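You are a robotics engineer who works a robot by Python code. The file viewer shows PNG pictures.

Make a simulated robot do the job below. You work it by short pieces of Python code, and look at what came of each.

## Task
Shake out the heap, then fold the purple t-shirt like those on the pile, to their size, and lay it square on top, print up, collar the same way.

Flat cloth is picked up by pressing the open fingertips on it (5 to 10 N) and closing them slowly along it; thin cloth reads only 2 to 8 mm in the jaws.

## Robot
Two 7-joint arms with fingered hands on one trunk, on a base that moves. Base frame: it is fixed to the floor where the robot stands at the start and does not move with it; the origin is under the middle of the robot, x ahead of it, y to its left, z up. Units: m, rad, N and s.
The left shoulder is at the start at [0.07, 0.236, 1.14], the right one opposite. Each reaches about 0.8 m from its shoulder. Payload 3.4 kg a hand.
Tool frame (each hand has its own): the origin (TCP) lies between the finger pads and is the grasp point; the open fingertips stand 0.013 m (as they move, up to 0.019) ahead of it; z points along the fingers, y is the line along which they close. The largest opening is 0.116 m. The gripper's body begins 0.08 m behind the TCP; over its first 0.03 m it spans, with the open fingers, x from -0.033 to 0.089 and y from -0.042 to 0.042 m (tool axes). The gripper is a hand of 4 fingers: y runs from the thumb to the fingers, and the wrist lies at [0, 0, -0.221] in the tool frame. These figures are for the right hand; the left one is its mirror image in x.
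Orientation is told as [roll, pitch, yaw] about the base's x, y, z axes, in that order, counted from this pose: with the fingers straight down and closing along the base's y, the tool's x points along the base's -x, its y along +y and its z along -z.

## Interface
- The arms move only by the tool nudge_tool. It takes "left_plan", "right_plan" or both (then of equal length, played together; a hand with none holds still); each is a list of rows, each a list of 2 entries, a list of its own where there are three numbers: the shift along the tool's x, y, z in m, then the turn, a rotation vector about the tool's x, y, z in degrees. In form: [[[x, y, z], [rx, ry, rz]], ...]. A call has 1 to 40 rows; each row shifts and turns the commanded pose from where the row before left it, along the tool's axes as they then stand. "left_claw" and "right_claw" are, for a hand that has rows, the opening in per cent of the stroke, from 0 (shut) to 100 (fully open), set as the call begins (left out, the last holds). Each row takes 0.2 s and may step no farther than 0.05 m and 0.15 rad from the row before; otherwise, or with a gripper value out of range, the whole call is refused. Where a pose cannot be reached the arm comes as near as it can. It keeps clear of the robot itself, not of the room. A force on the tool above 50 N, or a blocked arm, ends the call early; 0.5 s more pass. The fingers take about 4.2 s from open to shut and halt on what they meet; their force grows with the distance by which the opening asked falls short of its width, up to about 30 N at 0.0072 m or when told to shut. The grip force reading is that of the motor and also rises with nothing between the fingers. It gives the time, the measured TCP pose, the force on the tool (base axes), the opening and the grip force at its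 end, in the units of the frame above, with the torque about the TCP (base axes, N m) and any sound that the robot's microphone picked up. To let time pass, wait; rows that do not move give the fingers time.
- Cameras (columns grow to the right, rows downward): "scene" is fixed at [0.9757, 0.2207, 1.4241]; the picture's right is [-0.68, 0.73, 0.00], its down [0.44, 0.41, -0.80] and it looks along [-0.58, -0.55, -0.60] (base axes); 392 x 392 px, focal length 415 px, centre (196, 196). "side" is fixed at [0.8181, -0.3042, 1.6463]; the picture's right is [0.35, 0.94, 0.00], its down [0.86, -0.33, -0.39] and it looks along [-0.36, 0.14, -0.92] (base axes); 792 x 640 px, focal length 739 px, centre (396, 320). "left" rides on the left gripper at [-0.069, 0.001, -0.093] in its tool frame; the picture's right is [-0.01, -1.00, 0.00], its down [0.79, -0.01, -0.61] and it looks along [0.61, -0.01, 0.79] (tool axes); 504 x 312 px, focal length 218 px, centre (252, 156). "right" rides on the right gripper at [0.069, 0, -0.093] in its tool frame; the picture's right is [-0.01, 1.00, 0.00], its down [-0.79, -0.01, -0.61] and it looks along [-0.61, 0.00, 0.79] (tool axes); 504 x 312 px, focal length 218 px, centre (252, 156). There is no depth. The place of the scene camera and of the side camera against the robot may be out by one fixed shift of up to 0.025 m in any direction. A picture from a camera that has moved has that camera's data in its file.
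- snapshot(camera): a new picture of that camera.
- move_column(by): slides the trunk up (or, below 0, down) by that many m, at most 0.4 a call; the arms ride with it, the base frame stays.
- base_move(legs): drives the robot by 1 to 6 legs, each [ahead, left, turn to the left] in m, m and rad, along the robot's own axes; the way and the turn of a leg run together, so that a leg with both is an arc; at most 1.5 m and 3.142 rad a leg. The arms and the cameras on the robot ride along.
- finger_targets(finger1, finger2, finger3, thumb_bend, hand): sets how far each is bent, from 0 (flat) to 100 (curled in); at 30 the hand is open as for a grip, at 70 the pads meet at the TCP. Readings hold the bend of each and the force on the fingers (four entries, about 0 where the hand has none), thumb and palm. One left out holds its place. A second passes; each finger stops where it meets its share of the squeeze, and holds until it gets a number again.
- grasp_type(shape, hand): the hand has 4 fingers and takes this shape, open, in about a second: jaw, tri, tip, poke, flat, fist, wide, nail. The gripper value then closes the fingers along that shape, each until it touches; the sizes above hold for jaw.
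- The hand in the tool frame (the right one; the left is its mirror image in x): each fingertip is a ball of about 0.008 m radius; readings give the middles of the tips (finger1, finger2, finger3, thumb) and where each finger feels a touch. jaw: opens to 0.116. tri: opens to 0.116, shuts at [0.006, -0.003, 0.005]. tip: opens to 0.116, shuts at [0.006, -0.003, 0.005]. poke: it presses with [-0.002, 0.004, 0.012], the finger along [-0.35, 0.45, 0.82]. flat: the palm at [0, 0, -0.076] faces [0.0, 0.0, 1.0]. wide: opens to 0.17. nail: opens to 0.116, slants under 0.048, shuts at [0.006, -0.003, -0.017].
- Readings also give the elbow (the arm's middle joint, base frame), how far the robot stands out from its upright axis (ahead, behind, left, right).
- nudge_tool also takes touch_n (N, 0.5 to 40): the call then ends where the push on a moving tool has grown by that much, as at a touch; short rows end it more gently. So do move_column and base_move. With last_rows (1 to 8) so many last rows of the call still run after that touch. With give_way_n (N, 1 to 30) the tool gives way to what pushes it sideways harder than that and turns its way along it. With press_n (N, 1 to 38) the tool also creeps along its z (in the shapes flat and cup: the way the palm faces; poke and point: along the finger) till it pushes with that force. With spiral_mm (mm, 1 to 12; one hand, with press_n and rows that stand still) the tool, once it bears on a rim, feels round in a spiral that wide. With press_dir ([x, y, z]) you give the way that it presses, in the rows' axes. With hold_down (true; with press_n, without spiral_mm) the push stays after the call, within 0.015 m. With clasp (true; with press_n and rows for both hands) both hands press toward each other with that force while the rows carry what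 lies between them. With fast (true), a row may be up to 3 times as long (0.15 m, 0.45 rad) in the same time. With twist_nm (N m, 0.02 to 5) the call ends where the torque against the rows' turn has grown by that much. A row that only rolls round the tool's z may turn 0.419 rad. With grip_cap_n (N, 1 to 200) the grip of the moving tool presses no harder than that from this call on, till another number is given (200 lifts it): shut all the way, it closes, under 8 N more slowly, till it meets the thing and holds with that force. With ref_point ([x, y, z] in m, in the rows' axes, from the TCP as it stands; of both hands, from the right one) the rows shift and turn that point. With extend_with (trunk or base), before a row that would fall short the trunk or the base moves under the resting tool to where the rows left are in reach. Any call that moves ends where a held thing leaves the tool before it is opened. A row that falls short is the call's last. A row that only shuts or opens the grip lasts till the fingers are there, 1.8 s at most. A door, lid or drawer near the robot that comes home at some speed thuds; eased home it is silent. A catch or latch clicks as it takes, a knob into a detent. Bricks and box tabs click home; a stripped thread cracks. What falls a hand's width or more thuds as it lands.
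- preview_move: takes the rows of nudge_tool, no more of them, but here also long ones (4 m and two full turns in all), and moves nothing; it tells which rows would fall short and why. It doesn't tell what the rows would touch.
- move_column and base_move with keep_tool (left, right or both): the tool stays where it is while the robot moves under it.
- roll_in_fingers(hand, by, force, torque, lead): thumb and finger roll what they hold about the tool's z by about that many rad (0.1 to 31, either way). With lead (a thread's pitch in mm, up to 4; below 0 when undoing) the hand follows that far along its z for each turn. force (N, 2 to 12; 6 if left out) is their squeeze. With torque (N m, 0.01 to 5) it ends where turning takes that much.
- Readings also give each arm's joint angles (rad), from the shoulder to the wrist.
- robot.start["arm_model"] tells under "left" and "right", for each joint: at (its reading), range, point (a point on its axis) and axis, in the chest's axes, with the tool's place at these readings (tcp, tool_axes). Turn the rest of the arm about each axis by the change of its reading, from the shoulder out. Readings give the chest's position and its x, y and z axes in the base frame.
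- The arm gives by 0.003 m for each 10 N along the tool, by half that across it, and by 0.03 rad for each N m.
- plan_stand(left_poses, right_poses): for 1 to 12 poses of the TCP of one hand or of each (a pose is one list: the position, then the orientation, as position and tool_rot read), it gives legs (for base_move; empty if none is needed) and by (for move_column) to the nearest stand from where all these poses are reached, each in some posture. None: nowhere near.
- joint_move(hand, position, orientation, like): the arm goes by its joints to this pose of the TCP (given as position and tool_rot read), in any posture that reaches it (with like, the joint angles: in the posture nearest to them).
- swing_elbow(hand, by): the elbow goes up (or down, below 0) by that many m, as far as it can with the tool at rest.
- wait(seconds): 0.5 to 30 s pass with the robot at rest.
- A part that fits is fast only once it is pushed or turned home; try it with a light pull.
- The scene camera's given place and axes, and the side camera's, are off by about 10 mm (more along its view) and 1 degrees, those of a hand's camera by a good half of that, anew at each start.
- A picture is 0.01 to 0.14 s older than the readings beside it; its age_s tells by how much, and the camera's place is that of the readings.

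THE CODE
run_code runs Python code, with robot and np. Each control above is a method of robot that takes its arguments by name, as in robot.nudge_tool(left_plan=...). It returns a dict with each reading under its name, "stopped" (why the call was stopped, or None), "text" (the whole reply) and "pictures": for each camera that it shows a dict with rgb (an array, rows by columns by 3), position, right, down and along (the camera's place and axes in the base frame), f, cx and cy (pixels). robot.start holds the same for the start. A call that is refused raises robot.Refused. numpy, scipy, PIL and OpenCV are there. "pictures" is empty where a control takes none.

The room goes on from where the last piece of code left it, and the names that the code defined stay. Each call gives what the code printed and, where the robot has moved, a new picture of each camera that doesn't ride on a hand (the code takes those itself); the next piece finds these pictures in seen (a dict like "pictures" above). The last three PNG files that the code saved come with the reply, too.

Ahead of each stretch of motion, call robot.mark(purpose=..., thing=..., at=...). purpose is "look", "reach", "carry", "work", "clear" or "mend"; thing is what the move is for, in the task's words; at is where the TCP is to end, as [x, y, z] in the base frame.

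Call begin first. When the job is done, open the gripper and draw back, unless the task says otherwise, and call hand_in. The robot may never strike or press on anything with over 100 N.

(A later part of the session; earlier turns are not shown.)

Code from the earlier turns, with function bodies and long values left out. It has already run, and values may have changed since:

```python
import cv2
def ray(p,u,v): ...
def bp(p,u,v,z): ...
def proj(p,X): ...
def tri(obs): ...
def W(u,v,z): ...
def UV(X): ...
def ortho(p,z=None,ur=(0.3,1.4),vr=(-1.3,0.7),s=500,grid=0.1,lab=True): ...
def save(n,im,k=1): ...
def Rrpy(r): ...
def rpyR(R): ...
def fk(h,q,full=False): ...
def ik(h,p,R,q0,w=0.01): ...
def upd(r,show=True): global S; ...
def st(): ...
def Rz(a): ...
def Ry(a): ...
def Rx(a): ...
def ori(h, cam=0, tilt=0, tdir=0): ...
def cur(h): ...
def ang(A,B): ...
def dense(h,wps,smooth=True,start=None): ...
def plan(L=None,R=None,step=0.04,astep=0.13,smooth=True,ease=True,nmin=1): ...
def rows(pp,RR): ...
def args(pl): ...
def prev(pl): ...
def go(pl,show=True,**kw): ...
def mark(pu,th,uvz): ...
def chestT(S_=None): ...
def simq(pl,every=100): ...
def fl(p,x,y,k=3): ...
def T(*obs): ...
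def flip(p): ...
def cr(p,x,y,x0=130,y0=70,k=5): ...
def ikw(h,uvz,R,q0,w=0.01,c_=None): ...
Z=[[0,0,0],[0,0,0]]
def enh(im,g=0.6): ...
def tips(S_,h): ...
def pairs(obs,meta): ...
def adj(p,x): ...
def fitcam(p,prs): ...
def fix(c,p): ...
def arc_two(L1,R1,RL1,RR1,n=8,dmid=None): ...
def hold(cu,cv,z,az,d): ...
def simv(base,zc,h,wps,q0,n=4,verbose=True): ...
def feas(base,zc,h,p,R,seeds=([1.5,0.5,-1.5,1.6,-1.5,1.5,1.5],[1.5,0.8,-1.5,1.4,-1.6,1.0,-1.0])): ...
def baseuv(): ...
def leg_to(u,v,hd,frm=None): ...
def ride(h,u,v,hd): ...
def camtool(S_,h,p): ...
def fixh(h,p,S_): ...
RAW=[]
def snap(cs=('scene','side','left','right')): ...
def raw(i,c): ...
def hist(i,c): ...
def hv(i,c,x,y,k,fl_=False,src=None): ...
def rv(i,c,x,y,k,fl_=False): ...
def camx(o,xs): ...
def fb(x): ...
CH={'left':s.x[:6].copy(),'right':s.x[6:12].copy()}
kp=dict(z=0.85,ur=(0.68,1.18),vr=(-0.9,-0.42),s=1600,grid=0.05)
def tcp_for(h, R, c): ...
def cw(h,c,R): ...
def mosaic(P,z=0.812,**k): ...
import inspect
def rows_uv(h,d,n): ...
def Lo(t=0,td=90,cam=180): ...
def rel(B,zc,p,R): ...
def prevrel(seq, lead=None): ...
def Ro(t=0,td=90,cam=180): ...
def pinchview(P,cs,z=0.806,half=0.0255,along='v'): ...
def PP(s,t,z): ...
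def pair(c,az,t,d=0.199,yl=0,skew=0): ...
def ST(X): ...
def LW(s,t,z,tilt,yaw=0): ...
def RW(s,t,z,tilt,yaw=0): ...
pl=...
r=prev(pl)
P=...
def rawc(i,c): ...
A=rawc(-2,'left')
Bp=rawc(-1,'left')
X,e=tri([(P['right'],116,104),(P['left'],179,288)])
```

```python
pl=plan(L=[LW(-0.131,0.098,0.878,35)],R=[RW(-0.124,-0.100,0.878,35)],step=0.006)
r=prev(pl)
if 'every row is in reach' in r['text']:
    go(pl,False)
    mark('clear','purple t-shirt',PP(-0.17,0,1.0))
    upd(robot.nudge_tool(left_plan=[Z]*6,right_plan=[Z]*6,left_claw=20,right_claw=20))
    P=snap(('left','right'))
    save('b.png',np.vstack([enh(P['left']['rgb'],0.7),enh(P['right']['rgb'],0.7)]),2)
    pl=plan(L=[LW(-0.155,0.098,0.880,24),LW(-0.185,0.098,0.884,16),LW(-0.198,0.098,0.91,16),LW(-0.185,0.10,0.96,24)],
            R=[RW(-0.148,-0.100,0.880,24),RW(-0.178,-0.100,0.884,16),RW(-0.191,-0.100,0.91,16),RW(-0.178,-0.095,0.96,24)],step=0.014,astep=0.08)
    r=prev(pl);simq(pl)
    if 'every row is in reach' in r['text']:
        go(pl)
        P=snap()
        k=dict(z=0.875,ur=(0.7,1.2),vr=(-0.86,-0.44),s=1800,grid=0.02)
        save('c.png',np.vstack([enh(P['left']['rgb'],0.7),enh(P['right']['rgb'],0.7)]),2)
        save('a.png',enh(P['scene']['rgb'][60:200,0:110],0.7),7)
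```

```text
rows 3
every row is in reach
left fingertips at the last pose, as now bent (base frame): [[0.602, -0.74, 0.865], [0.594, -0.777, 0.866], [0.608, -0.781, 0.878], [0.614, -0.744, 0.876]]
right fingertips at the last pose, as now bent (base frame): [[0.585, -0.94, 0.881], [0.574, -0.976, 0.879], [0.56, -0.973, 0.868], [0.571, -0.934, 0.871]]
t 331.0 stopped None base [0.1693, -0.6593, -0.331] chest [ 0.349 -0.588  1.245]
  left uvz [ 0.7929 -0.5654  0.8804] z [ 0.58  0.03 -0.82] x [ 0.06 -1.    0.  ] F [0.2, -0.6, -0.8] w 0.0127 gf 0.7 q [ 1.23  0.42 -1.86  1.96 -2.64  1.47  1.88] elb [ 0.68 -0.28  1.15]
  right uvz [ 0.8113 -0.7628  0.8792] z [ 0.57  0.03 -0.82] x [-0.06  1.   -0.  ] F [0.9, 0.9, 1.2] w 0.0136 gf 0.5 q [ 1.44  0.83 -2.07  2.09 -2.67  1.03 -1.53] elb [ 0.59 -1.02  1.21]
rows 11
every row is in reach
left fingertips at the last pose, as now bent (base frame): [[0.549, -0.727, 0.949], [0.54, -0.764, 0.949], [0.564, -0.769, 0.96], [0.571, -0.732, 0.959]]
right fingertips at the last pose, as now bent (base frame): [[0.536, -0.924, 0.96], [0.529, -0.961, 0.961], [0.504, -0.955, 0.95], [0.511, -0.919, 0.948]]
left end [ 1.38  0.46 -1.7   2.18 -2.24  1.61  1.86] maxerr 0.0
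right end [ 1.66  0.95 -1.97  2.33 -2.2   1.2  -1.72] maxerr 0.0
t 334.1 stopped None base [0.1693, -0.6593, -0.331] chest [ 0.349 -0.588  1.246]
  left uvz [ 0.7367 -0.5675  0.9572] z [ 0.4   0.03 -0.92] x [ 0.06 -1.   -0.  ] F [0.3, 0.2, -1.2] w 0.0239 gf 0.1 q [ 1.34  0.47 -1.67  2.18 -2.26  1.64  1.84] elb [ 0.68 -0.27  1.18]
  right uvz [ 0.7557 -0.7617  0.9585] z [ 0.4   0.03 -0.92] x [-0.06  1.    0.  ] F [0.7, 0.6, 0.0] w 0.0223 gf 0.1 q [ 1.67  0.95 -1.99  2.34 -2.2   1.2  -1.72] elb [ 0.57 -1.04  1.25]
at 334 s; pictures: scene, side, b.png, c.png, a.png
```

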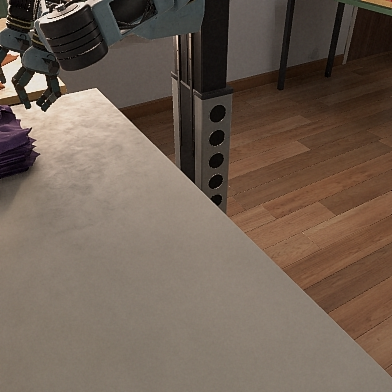

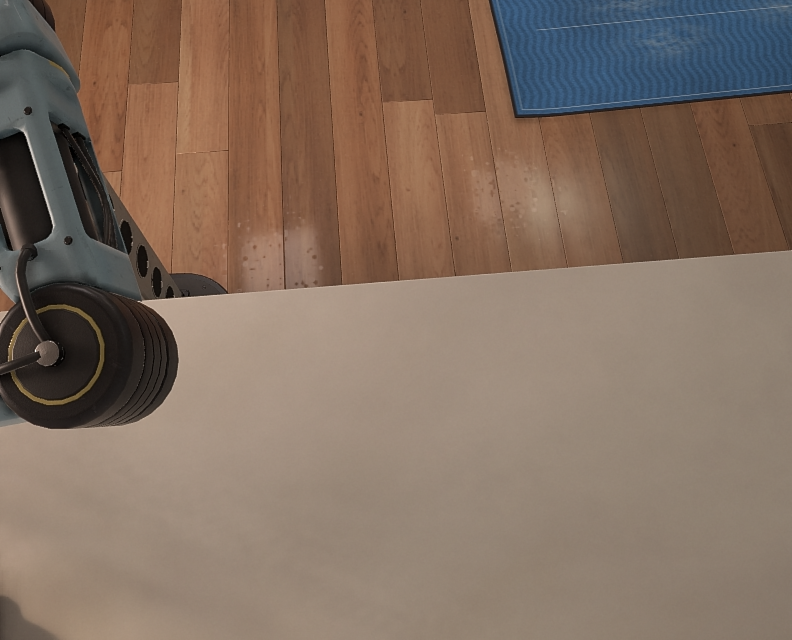

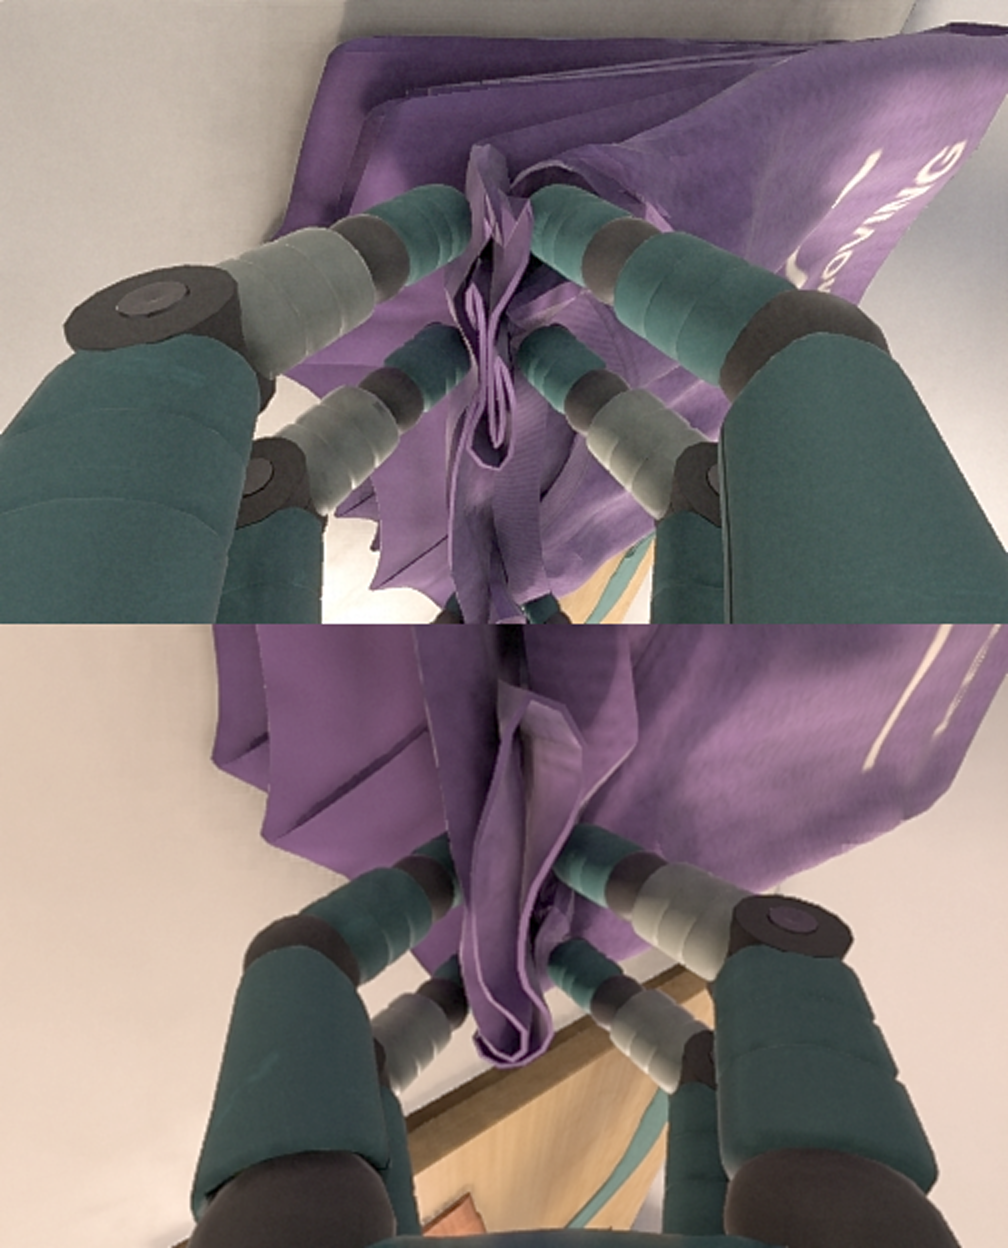

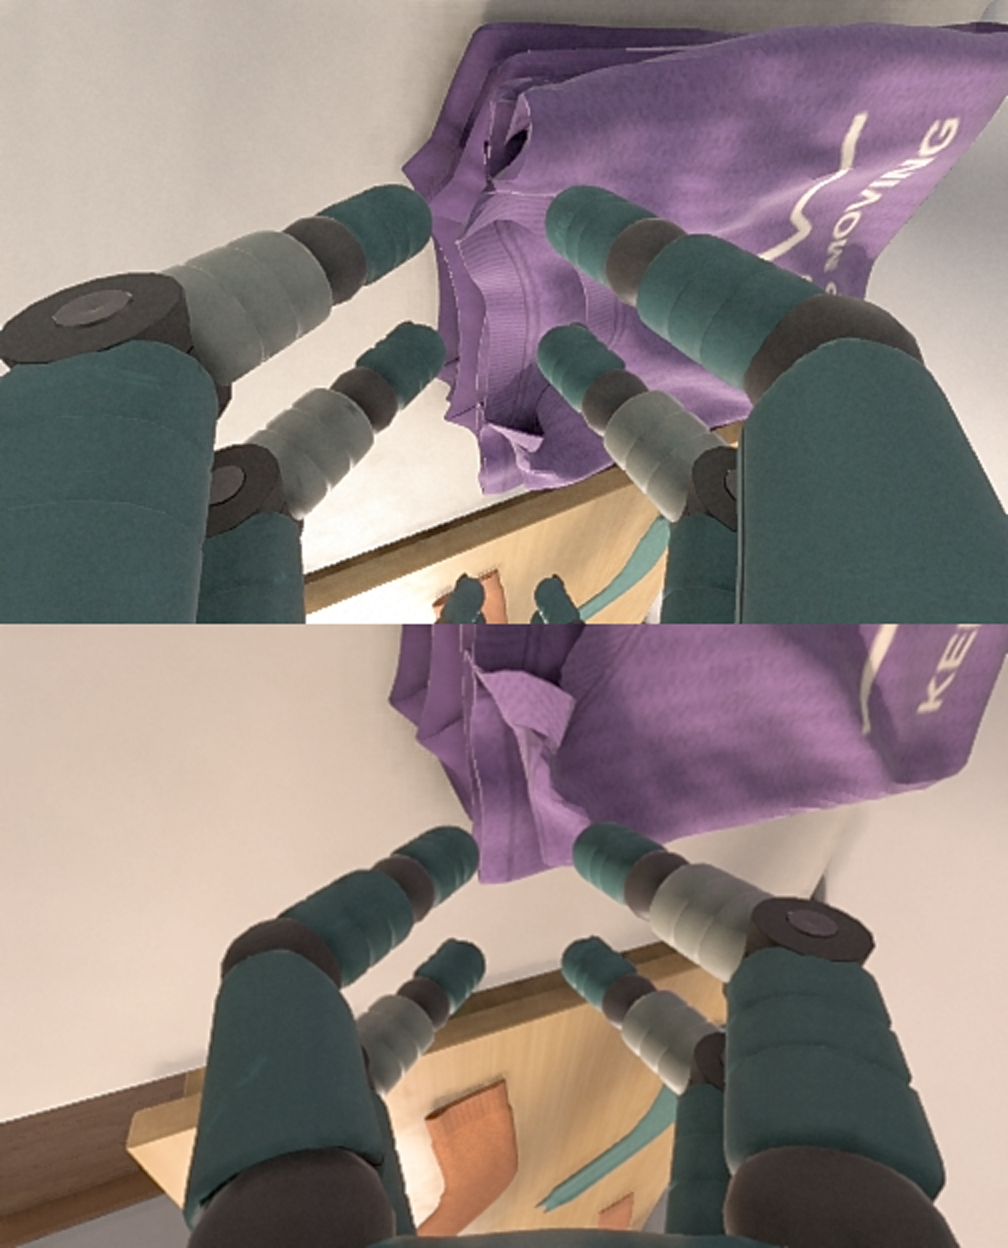

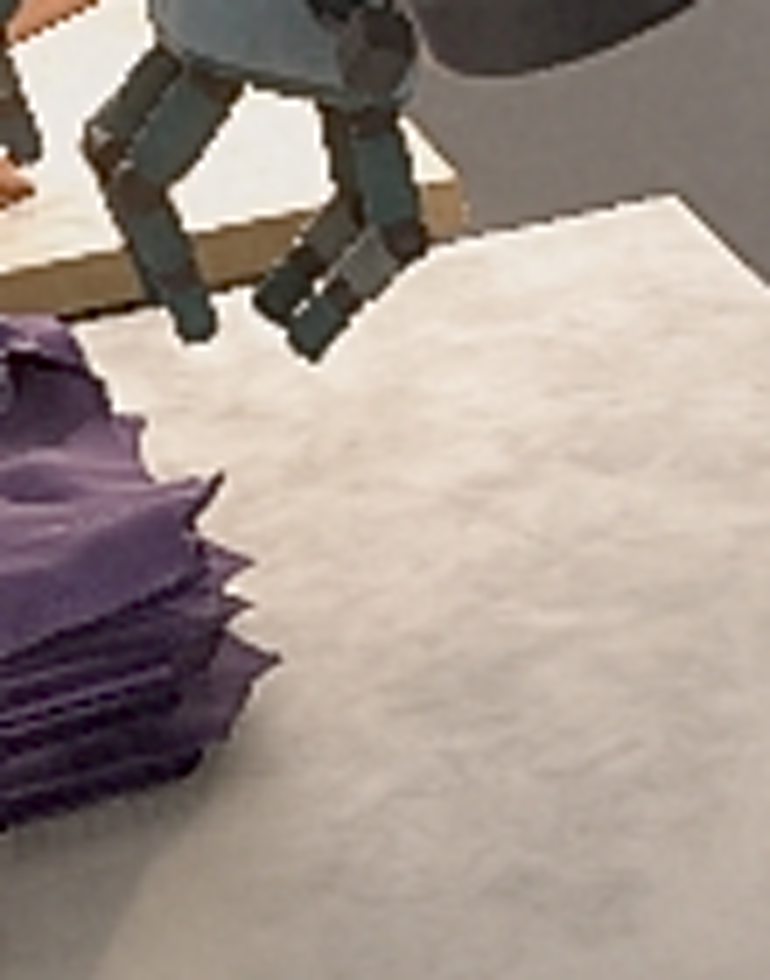

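```python
P=snap();Prel=P
save('a.png',enh(P['right']['rgb'][0:150,180:340],0.6),6)
save('b.png',enh(P['left']['rgb'][170:260,205:305],0.6),10)
save('c.png',enh(P['left']['rgb'][10:150,190:320],0.6),7)
def TT(n,*obs):
    X,e=tri(obs);print(n,ST(X),np.round(UV(X),3),[list(x) for x in e]);return X
TT('flap tip',(P['right'],287,36),(P['left'],271.5,219.5))
TT('hem corner R',(P['right'],240,129),(P['left'],242,246))
TT('left neck',(P['left'],228,121),(P['scene'],31.6,127.5))
```

```text
flap tip [-0.132 -0.052  0.9  ] [ 0.8   -0.716  0.9  ] [[np.float64(-3.8), np.float64(-0.0)], [np.float64(2.0), np.float64(0.3)]]
hem corner R [-0.16  -0.13   0.875] [ 0.776 -0.795  0.875] [[np.float64(-3.7), np.float64(0.2)], [np.float64(2.3), np.float64(-0.1)]]
left neck [-0.17   0.074  0.877] [ 0.754 -0.592  0.877] [[np.float64(3.8), np.float64(1.5)], [np.float64(1.4), np.float64(0.4)]]
at 334 s; pictures: a.png, b.png, c.png
```

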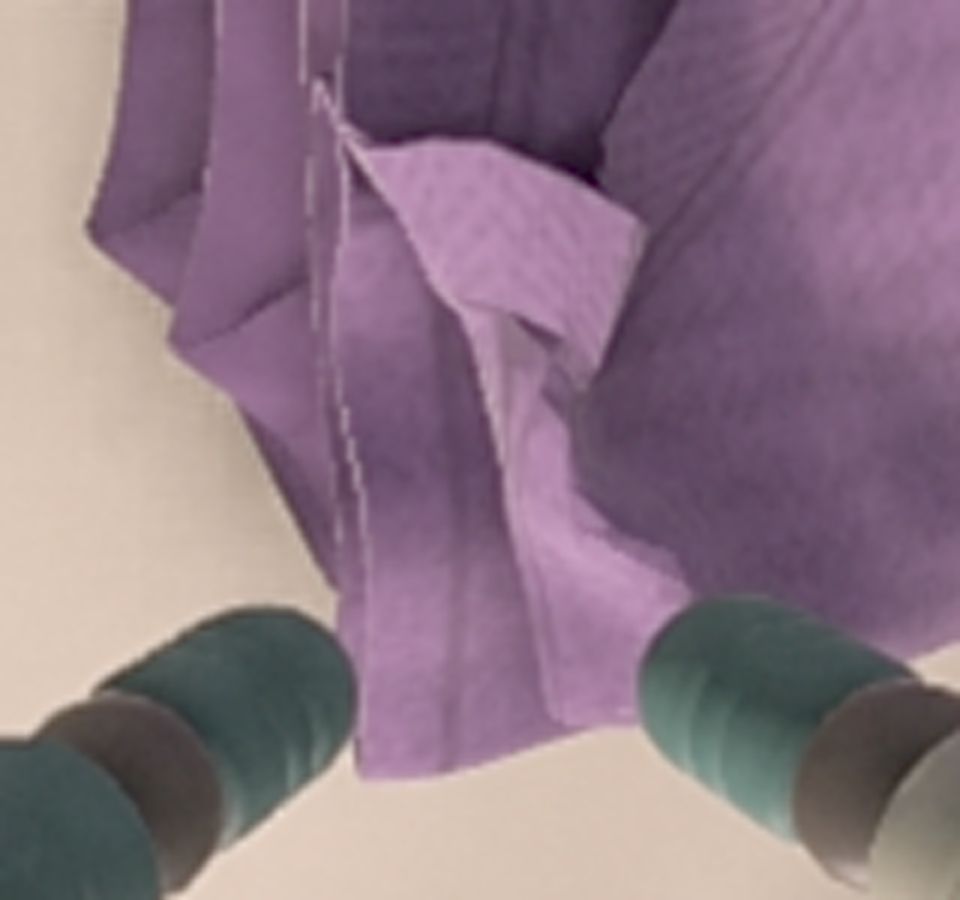

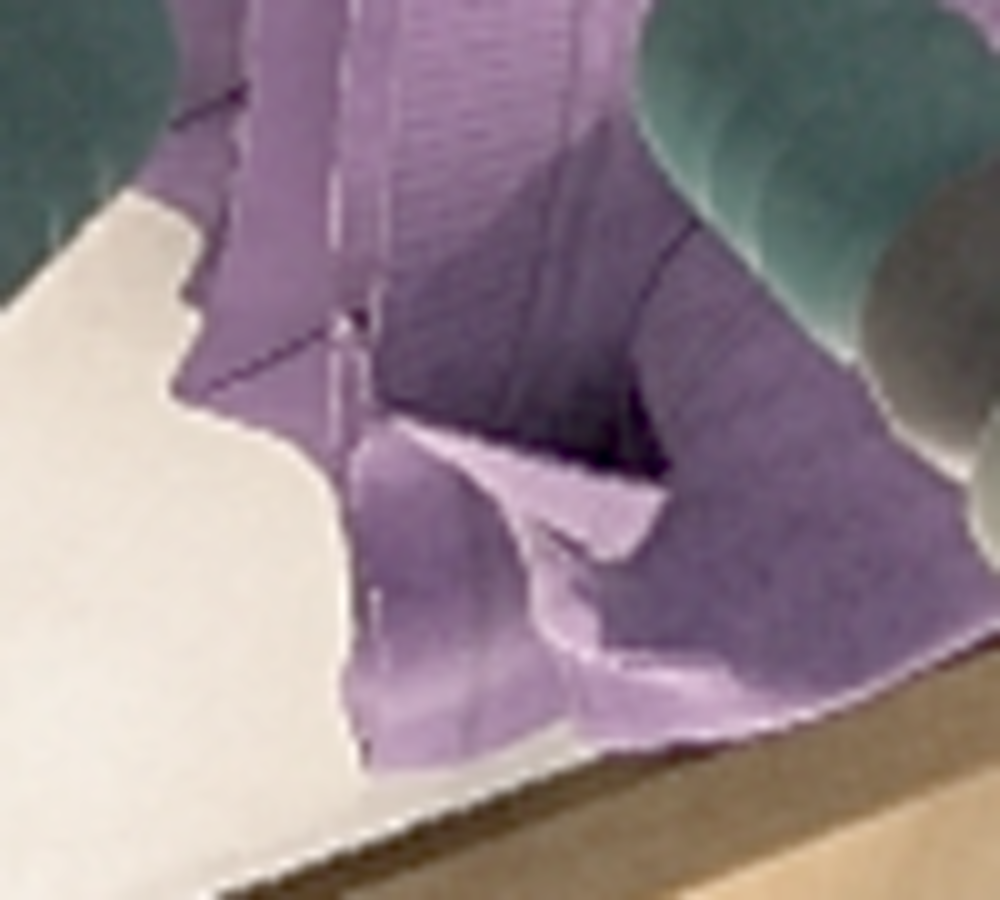

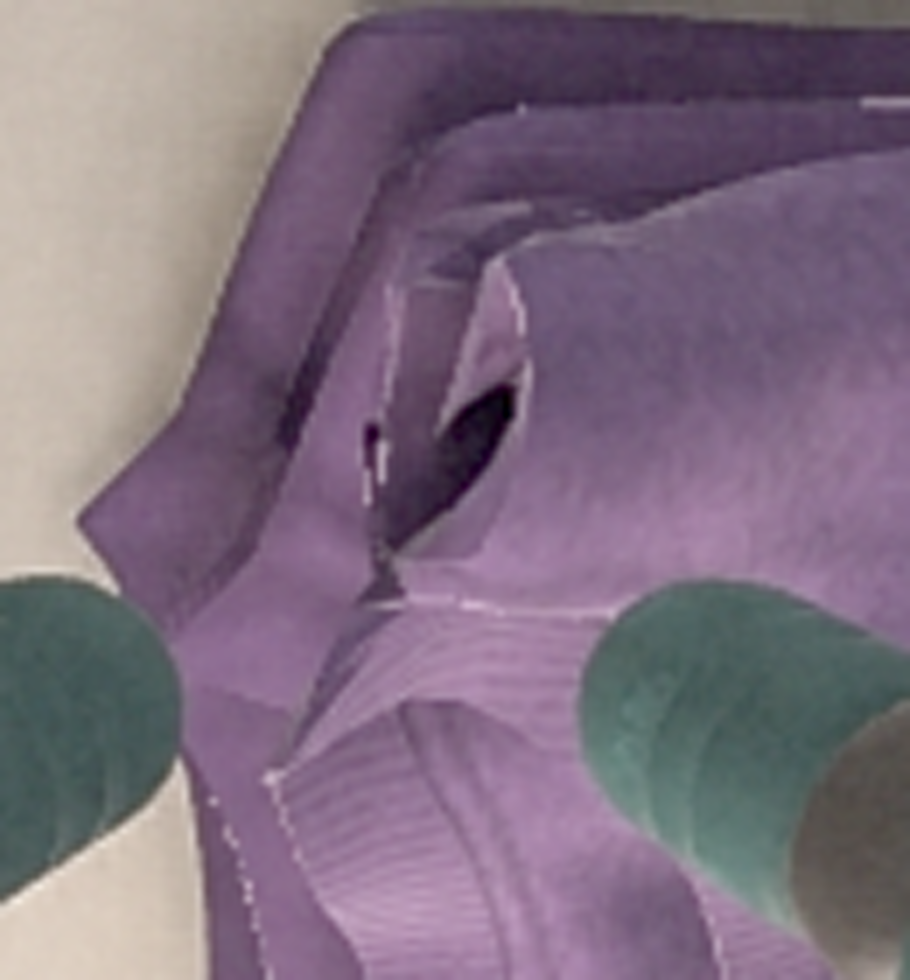

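```python
A={c:raw(-3,c) for c in ('left','right')};Bp={c:raw(-1,c) for c in ('left','right')}
print([np.round(UV(x[c]['position']),3) for x in (A,Bp) for c in x])
save('a.png',np.hstack([enh(A['left']['rgb'][0:170,360:504],0.8),enh(Bp['left']['rgb'][0:170,360:504],0.8)]),5)
save('b.png',np.hstack([enh(A['right']['rgb'][0:130,360:504],0.8),enh(Bp['right']['rgb'][0:130,360:504],0.8)]),5)
TT('G',(A['left'],476,77.5),(Bp['left'],471,65))
TT('line L',(A['left'],437,77),(Bp['left'],430,57))
TT('line R',(A['right'],436,72),(Bp['right'],432.5,54.5))
TT('corner R',(A['right'],472,84),(Bp['right'],481,73));
```

```text
[array([ 0.738, -0.504,  0.953]), array([ 0.756, -0.696,  0.951]), array([ 0.697, -0.505,  1.039]), array([ 0.715, -0.695,  1.04 ])]
G [0.091 0.105 0.906] [ 1.013 -0.545  0.906] [[np.float64(-0.5), np.float64(0.7)], [np.float64(0.5), np.float64(-0.6)]]
line L [0.033 0.114 0.895] [ 0.954 -0.54   0.895] [[np.float64(1.0), np.float64(-1.2)], [np.float64(-0.8), np.float64(1.0)]]
line R [ 0.068 -0.091  0.884] [ 1.002 -0.742  0.884] [[np.float64(1.8), np.float64(-2.4)], [np.float64(-1.5), np.float64(1.9)]]
corner R [ 0.177 -0.124  0.892] [ 1.112 -0.768  0.892] [[np.float64(1.3), np.float64(-1.5)], [np.float64(-1.3), np.float64(1.4)]]
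at 334 s; pictures: a.png, b.png
```

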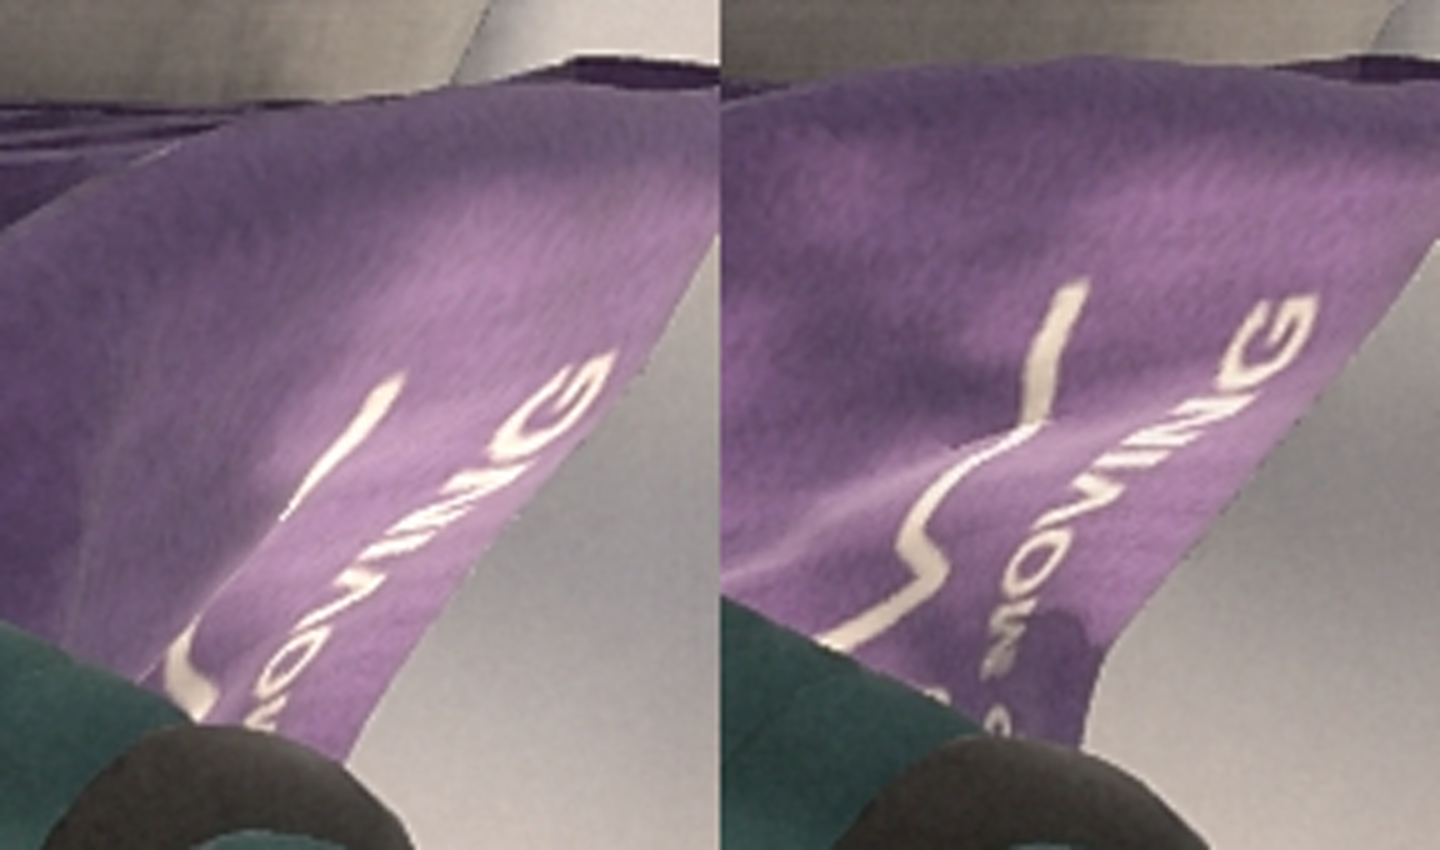

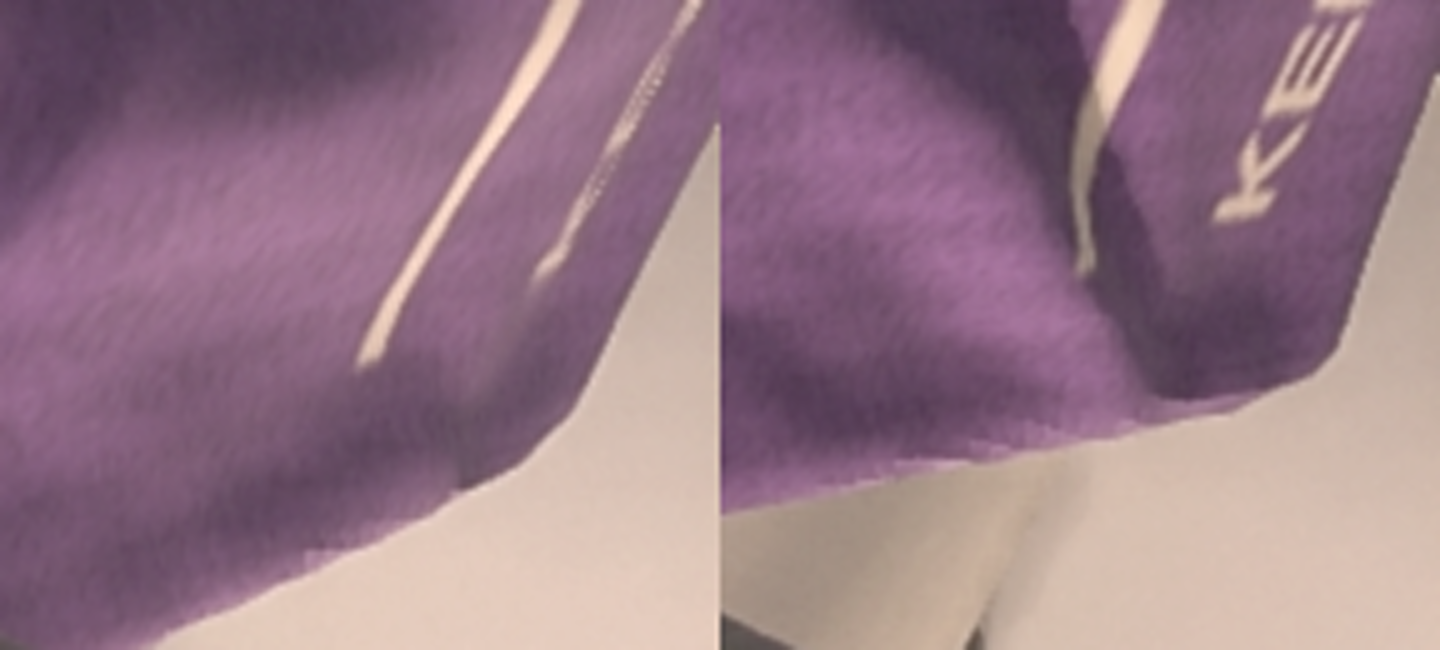

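```python
mark('work','purple t-shirt',PP(-0.195,-0.072,0.893))
pl=plan(R=[RW(-0.11,-0.076,0.94,20),RW(-0.082,-0.072,0.905,16),RW(-0.10,-0.072,0.895,15),RW(-0.15,-0.072,0.892,12),RW(-0.195,-0.074,0.889,10),RW(-0.205,-0.076,0.915,10),RW(-0.18,-0.08,0.96,14)],step=0.018)
r=prev(pl);simq(pl)
if 'every row is in reach' in r['text']:
    go(pl)
    P=snap();Pst=P
    save('c.png',np.vstack([enh(P['left']['rgb'],0.7),enh(P['right']['rgb'],0.7)]),2)
    save('a.png',enh(P['scene']['rgb'][60:200,0:110],0.7),7)
```

```text
rows 18
every row is in reach
right fingertips at the last pose, as now bent (base frame): [[0.544, -0.91, 0.96], [0.535, -0.946, 0.96], [0.499, -0.938, 0.95], [0.506, -0.902, 0.95]]
right end [ 1.59  0.86 -1.84  2.2  -1.95  1.29 -1.85] maxerr 0.0
t 338.2 stopped None base [0.1693, -0.6593, -0.331] chest [ 0.349 -0.588  1.245]
  left uvz [ 0.7367 -0.5673  0.957 ] z [ 0.4   0.03 -0.92] x [ 0.06 -1.   -0.  ] F [0.5, -0.2, -1.1] w 0.0239 gf 0.0 q [ 1.34  0.47 -1.67  2.18 -2.26  1.64  1.84] elb [ 0.68 -0.27  1.18]
  right uvz [ 0.7532 -0.7456  0.9598] z [ 0.24  0.01 -0.97] x [-0.06  1.   -0.  ] F [-0.1, 0.3, 0.2] w 0.0223 gf 0.1 q [ 1.7   0.83 -1.94  2.2  -1.92  1.23 -1.81] elb [ 0.6  -1.02  1.26]
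at 338 s; pictures: scene, side, c.png, a.png
```

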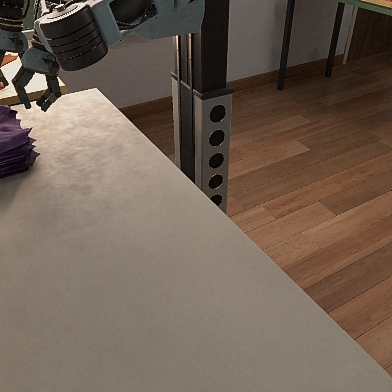

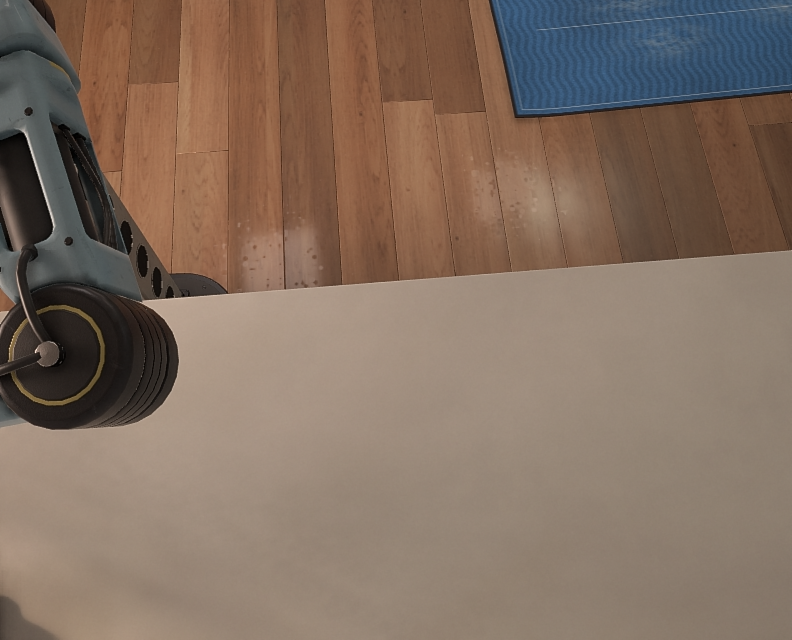

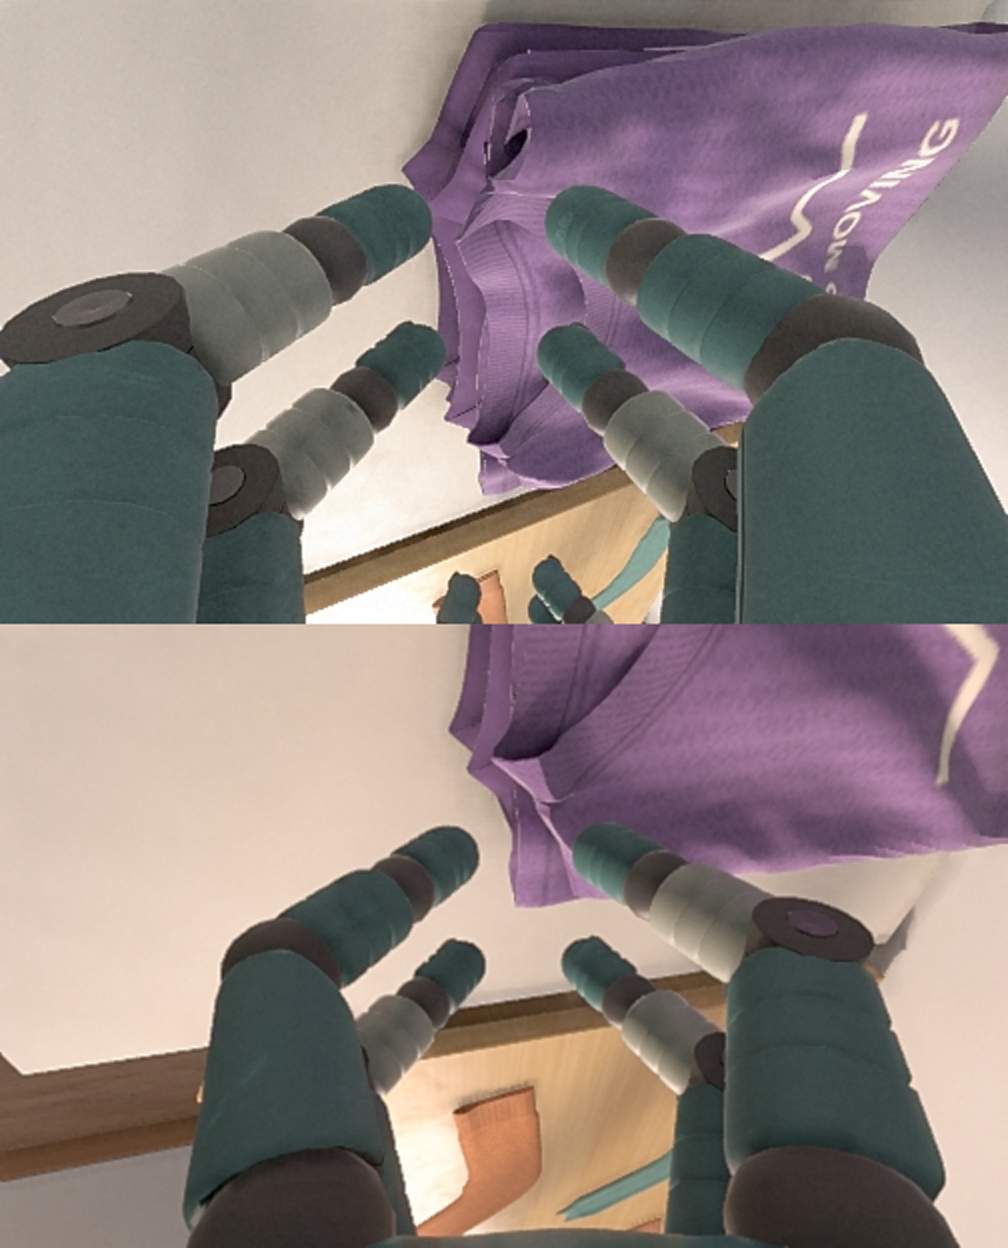

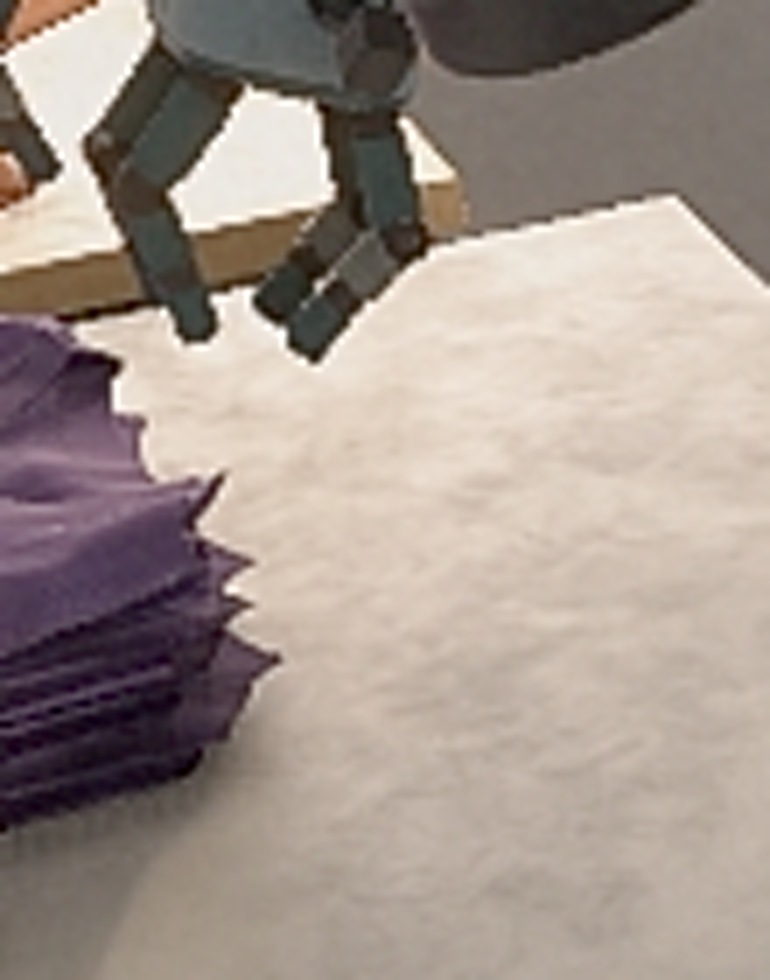

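```python
mark('look','purple t-shirt',(0.92,-0.45,1.08))
pl=plan(L=[((0.80,-0.52,1.04),ori('left',-87,18,3)),((0.915,-0.445,1.08),ori('left',-87,10,3))],
        R=[((0.81,-0.74,1.06),ori('right',-87,20,60)),((0.91,-0.72,1.12),ori('right',-87,38,85))],step=0.03,astep=0.09)
r=prev(pl);simq(pl)
if 'every row is in reach' in r['text']:
    go(pl,left_claw=100,right_claw=100)
    P=snap();Pov=P
    save('c.png',np.vstack([enh(P['left']['rgb'],0.8),enh(P['right']['rgb'],0.8)]),2)
    k=dict(kp,z=0.88)
    save('a.png',np.hstack([enh(ortho(P['left'],**k),0.8),enh(ortho(P['right'],**k),0.8)]))
```

```text
rows 9
every row is in reach
left fingertips at the last pose, as now bent (base frame): [[0.743, -0.655, 1.073], [0.735, -0.692, 1.072], [0.773, -0.701, 1.079], [0.781, -0.664, 1.08]]
right fingertips at the last pose, as now bent (base frame): [[0.7, -0.929, 1.13], [0.694, -0.959, 1.107], [0.657, -0.949, 1.104], [0.662, -0.92, 1.126]]
left end [ 1.49  0.63 -1.29  1.51 -1.8   1.69  0.94] maxerr 0.0
right end [ 1.63  0.68 -1.51  1.28 -1.01  1.29 -2.7 ] maxerr 0.0
t 340.6 stopped None base [0.1693, -0.6593, -0.331] chest [ 0.35  -0.588  1.246]
  left uvz [ 0.9144 -0.4444  1.0801] z [ 0.17  0.   -0.98] x [ 0.05 -1.    0.01] F [-0.1, -0.3, -0.3] w 0.1159 gf 0.1 q [ 1.54  0.66 -1.37  1.54 -1.74  1.65  0.96] elb [ 0.67 -0.22  1.25]
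  right uvz [ 0.9091 -0.7198  1.1206] z [ 0.05  0.61 -0.79] x [-0.07  0.79  0.61] F [1.0, -1.4, 0.3] w 0.1156 gf 0.1 q [ 1.65  0.7  -1.53  1.31 -1.    1.27 -2.69] elb [ 0.62 -0.99  1.26]
at 341 s; pictures: scene, side, c.png, a.png
```

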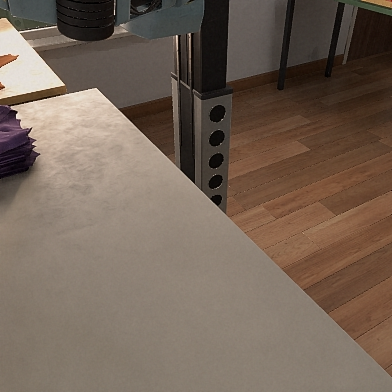

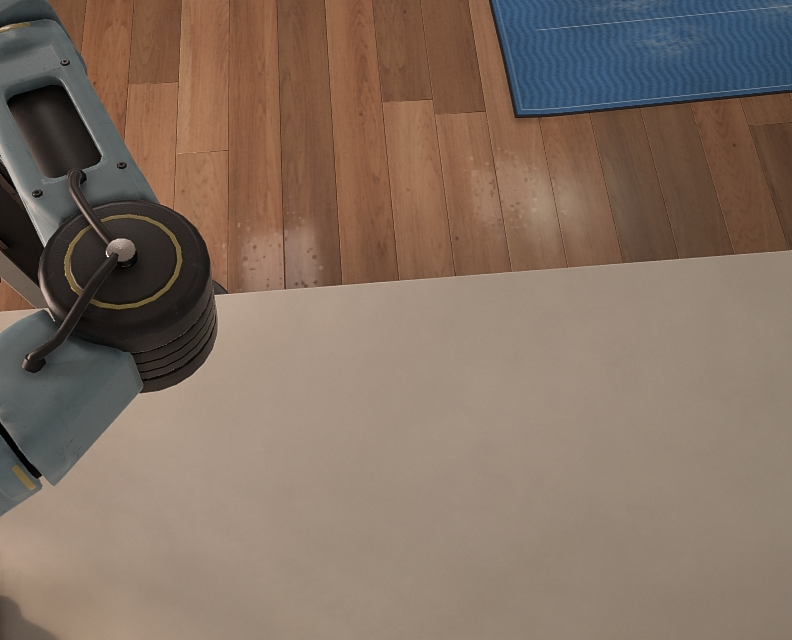

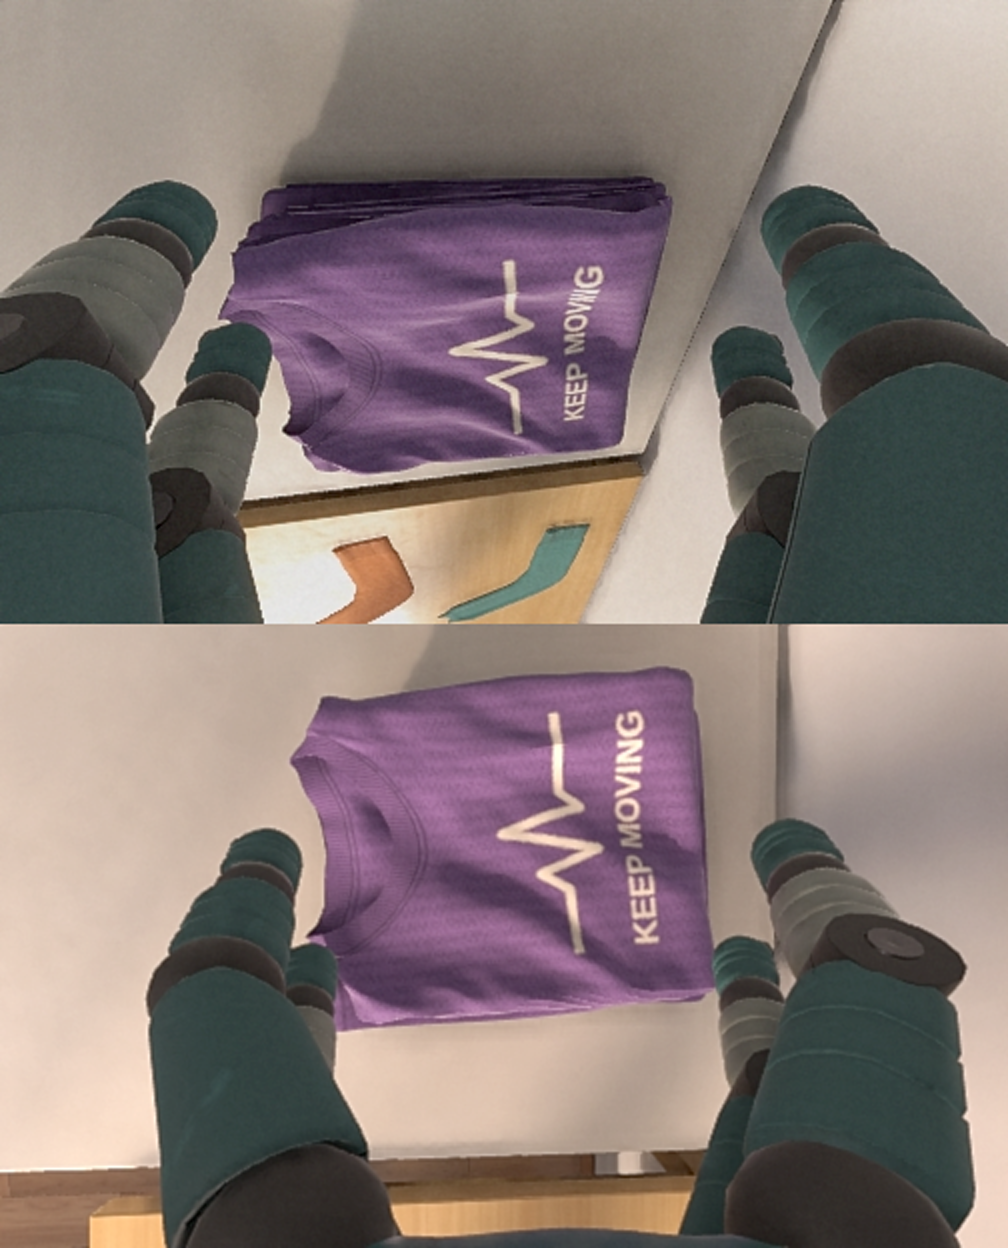

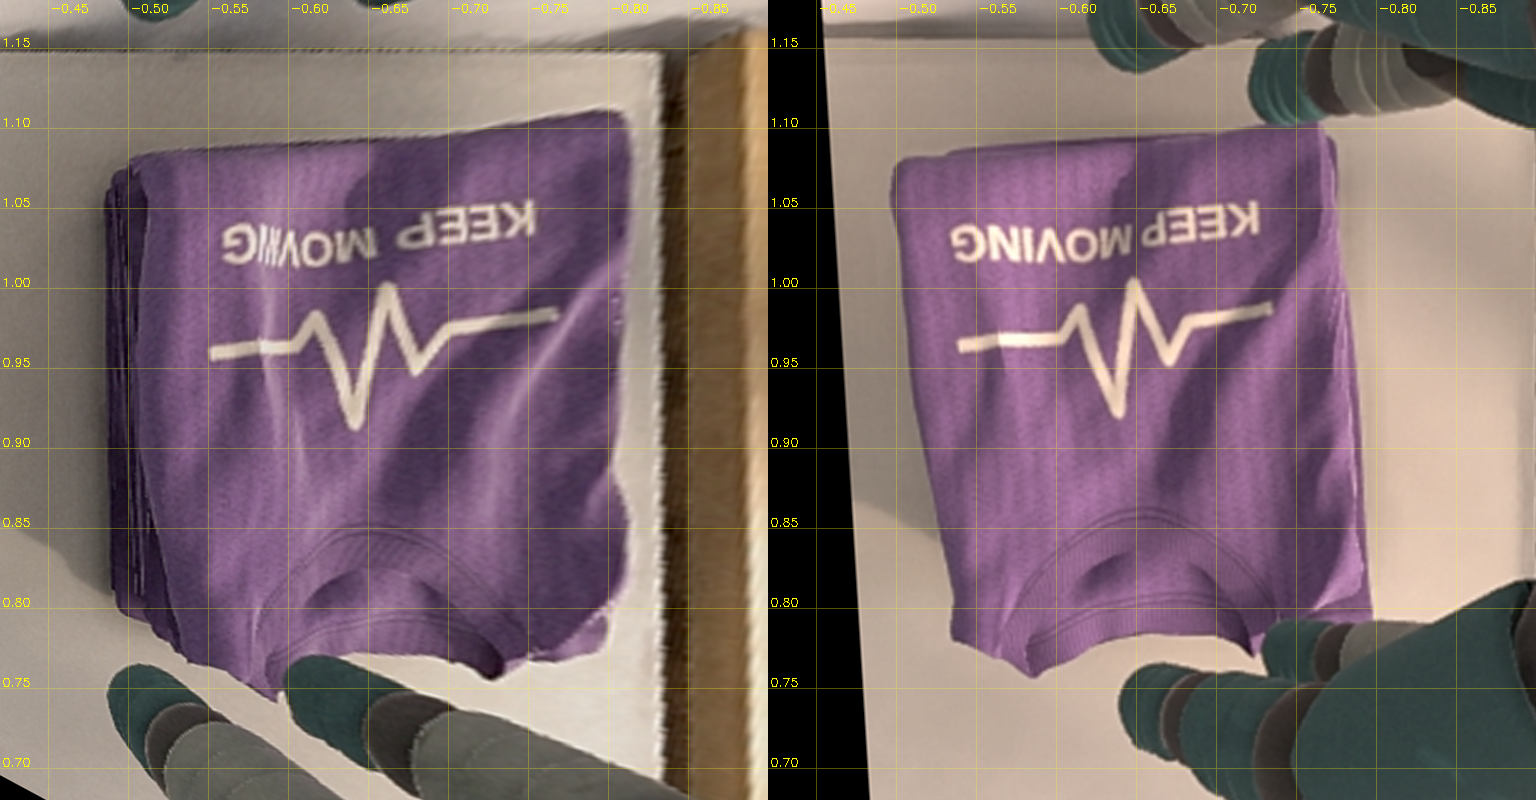

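```python
L_,R_=P['left'],P['right']
def c2(x,y,right=False): return (x/2,(y-(624 if right else 0))/2)
F={'line L':((509,261),(554,713)),'line R':((517,433),(579,953)),'beat tip':((451,352),(499,836)),'beat low':((547,363),(601,849)),'G':((589,267),(629,711)),'K':((574,420),(646,943)),
   'neck R':((285,430),(308,938)),'neck L':((221,313),(291,761)),'far L':((671,203),(690,672)),'far R':((620,442),(712,990)),'collar':((383,362),(427,848)),'shoulder L':((233,254),(323,698))}
for n,(a,b) in F.items():
    X,e=tri([(L_,*c2(*a)),(R_,*c2(*b,True))]);print('%-10s'%n,ST(X),np.round(np.abs(e).max(),1))
pile=[(1.095,-0.510),(1.111,-0.780),(0.803,-0.798),(0.754,-0.734),(0.745,-0.594),(0.782,-0.528)]
print('pile',[ST(W(u,v,0.85))[:2].tolist() for u,v in pile])
ims=[]
for p in (L_,R_):
    im=cv2.resize(enh(p['rgb'],0.8),None,fx=4,fy=4,interpolation=cv2.INTER_CUBIC)
    for z,col in ((0.85,(255,255,0)),(0.885,(0,255,0))):
        cv2.polylines(im,[(proj(p,np.array([W(u,v,z) for u,v in pile]))*4).astype(np.int32)],True,col,1)
    ims.append(im)
save('a.png',np.vstack([ims[0][300:1000,400:1500],ims[1][40:880,450:1550]]))
```

```text
line L     [0.038 0.109 0.891] 1.8
line R     [ 0.045 -0.081  0.905] 1.8
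beat tip   [-0.01   0.016  0.882] 2.2
beat low   [ 0.072 -0.     0.893] 0.6
G          [0.096 0.104 0.902] 1.0
K          [ 0.102 -0.076  0.902] 0.3
neck R     [-0.168 -0.058  0.88 ] 4.3
neck L     [-0.172  0.082  0.882] 4.4
far L      [0.158 0.144 0.886] 0.4
far R      [ 0.152 -0.116  0.908] 1.2
collar     [-0.069  0.009  0.877] 2.6
shoulder L [-0.145  0.129  0.884] 5.5
pile [[0.176, 0.135], [0.175, -0.135], [-0.133, -0.135], [-0.178, -0.068], [-0.179, 0.073], [-0.138, 0.136]]
at 341 s; pictures: a.png
```

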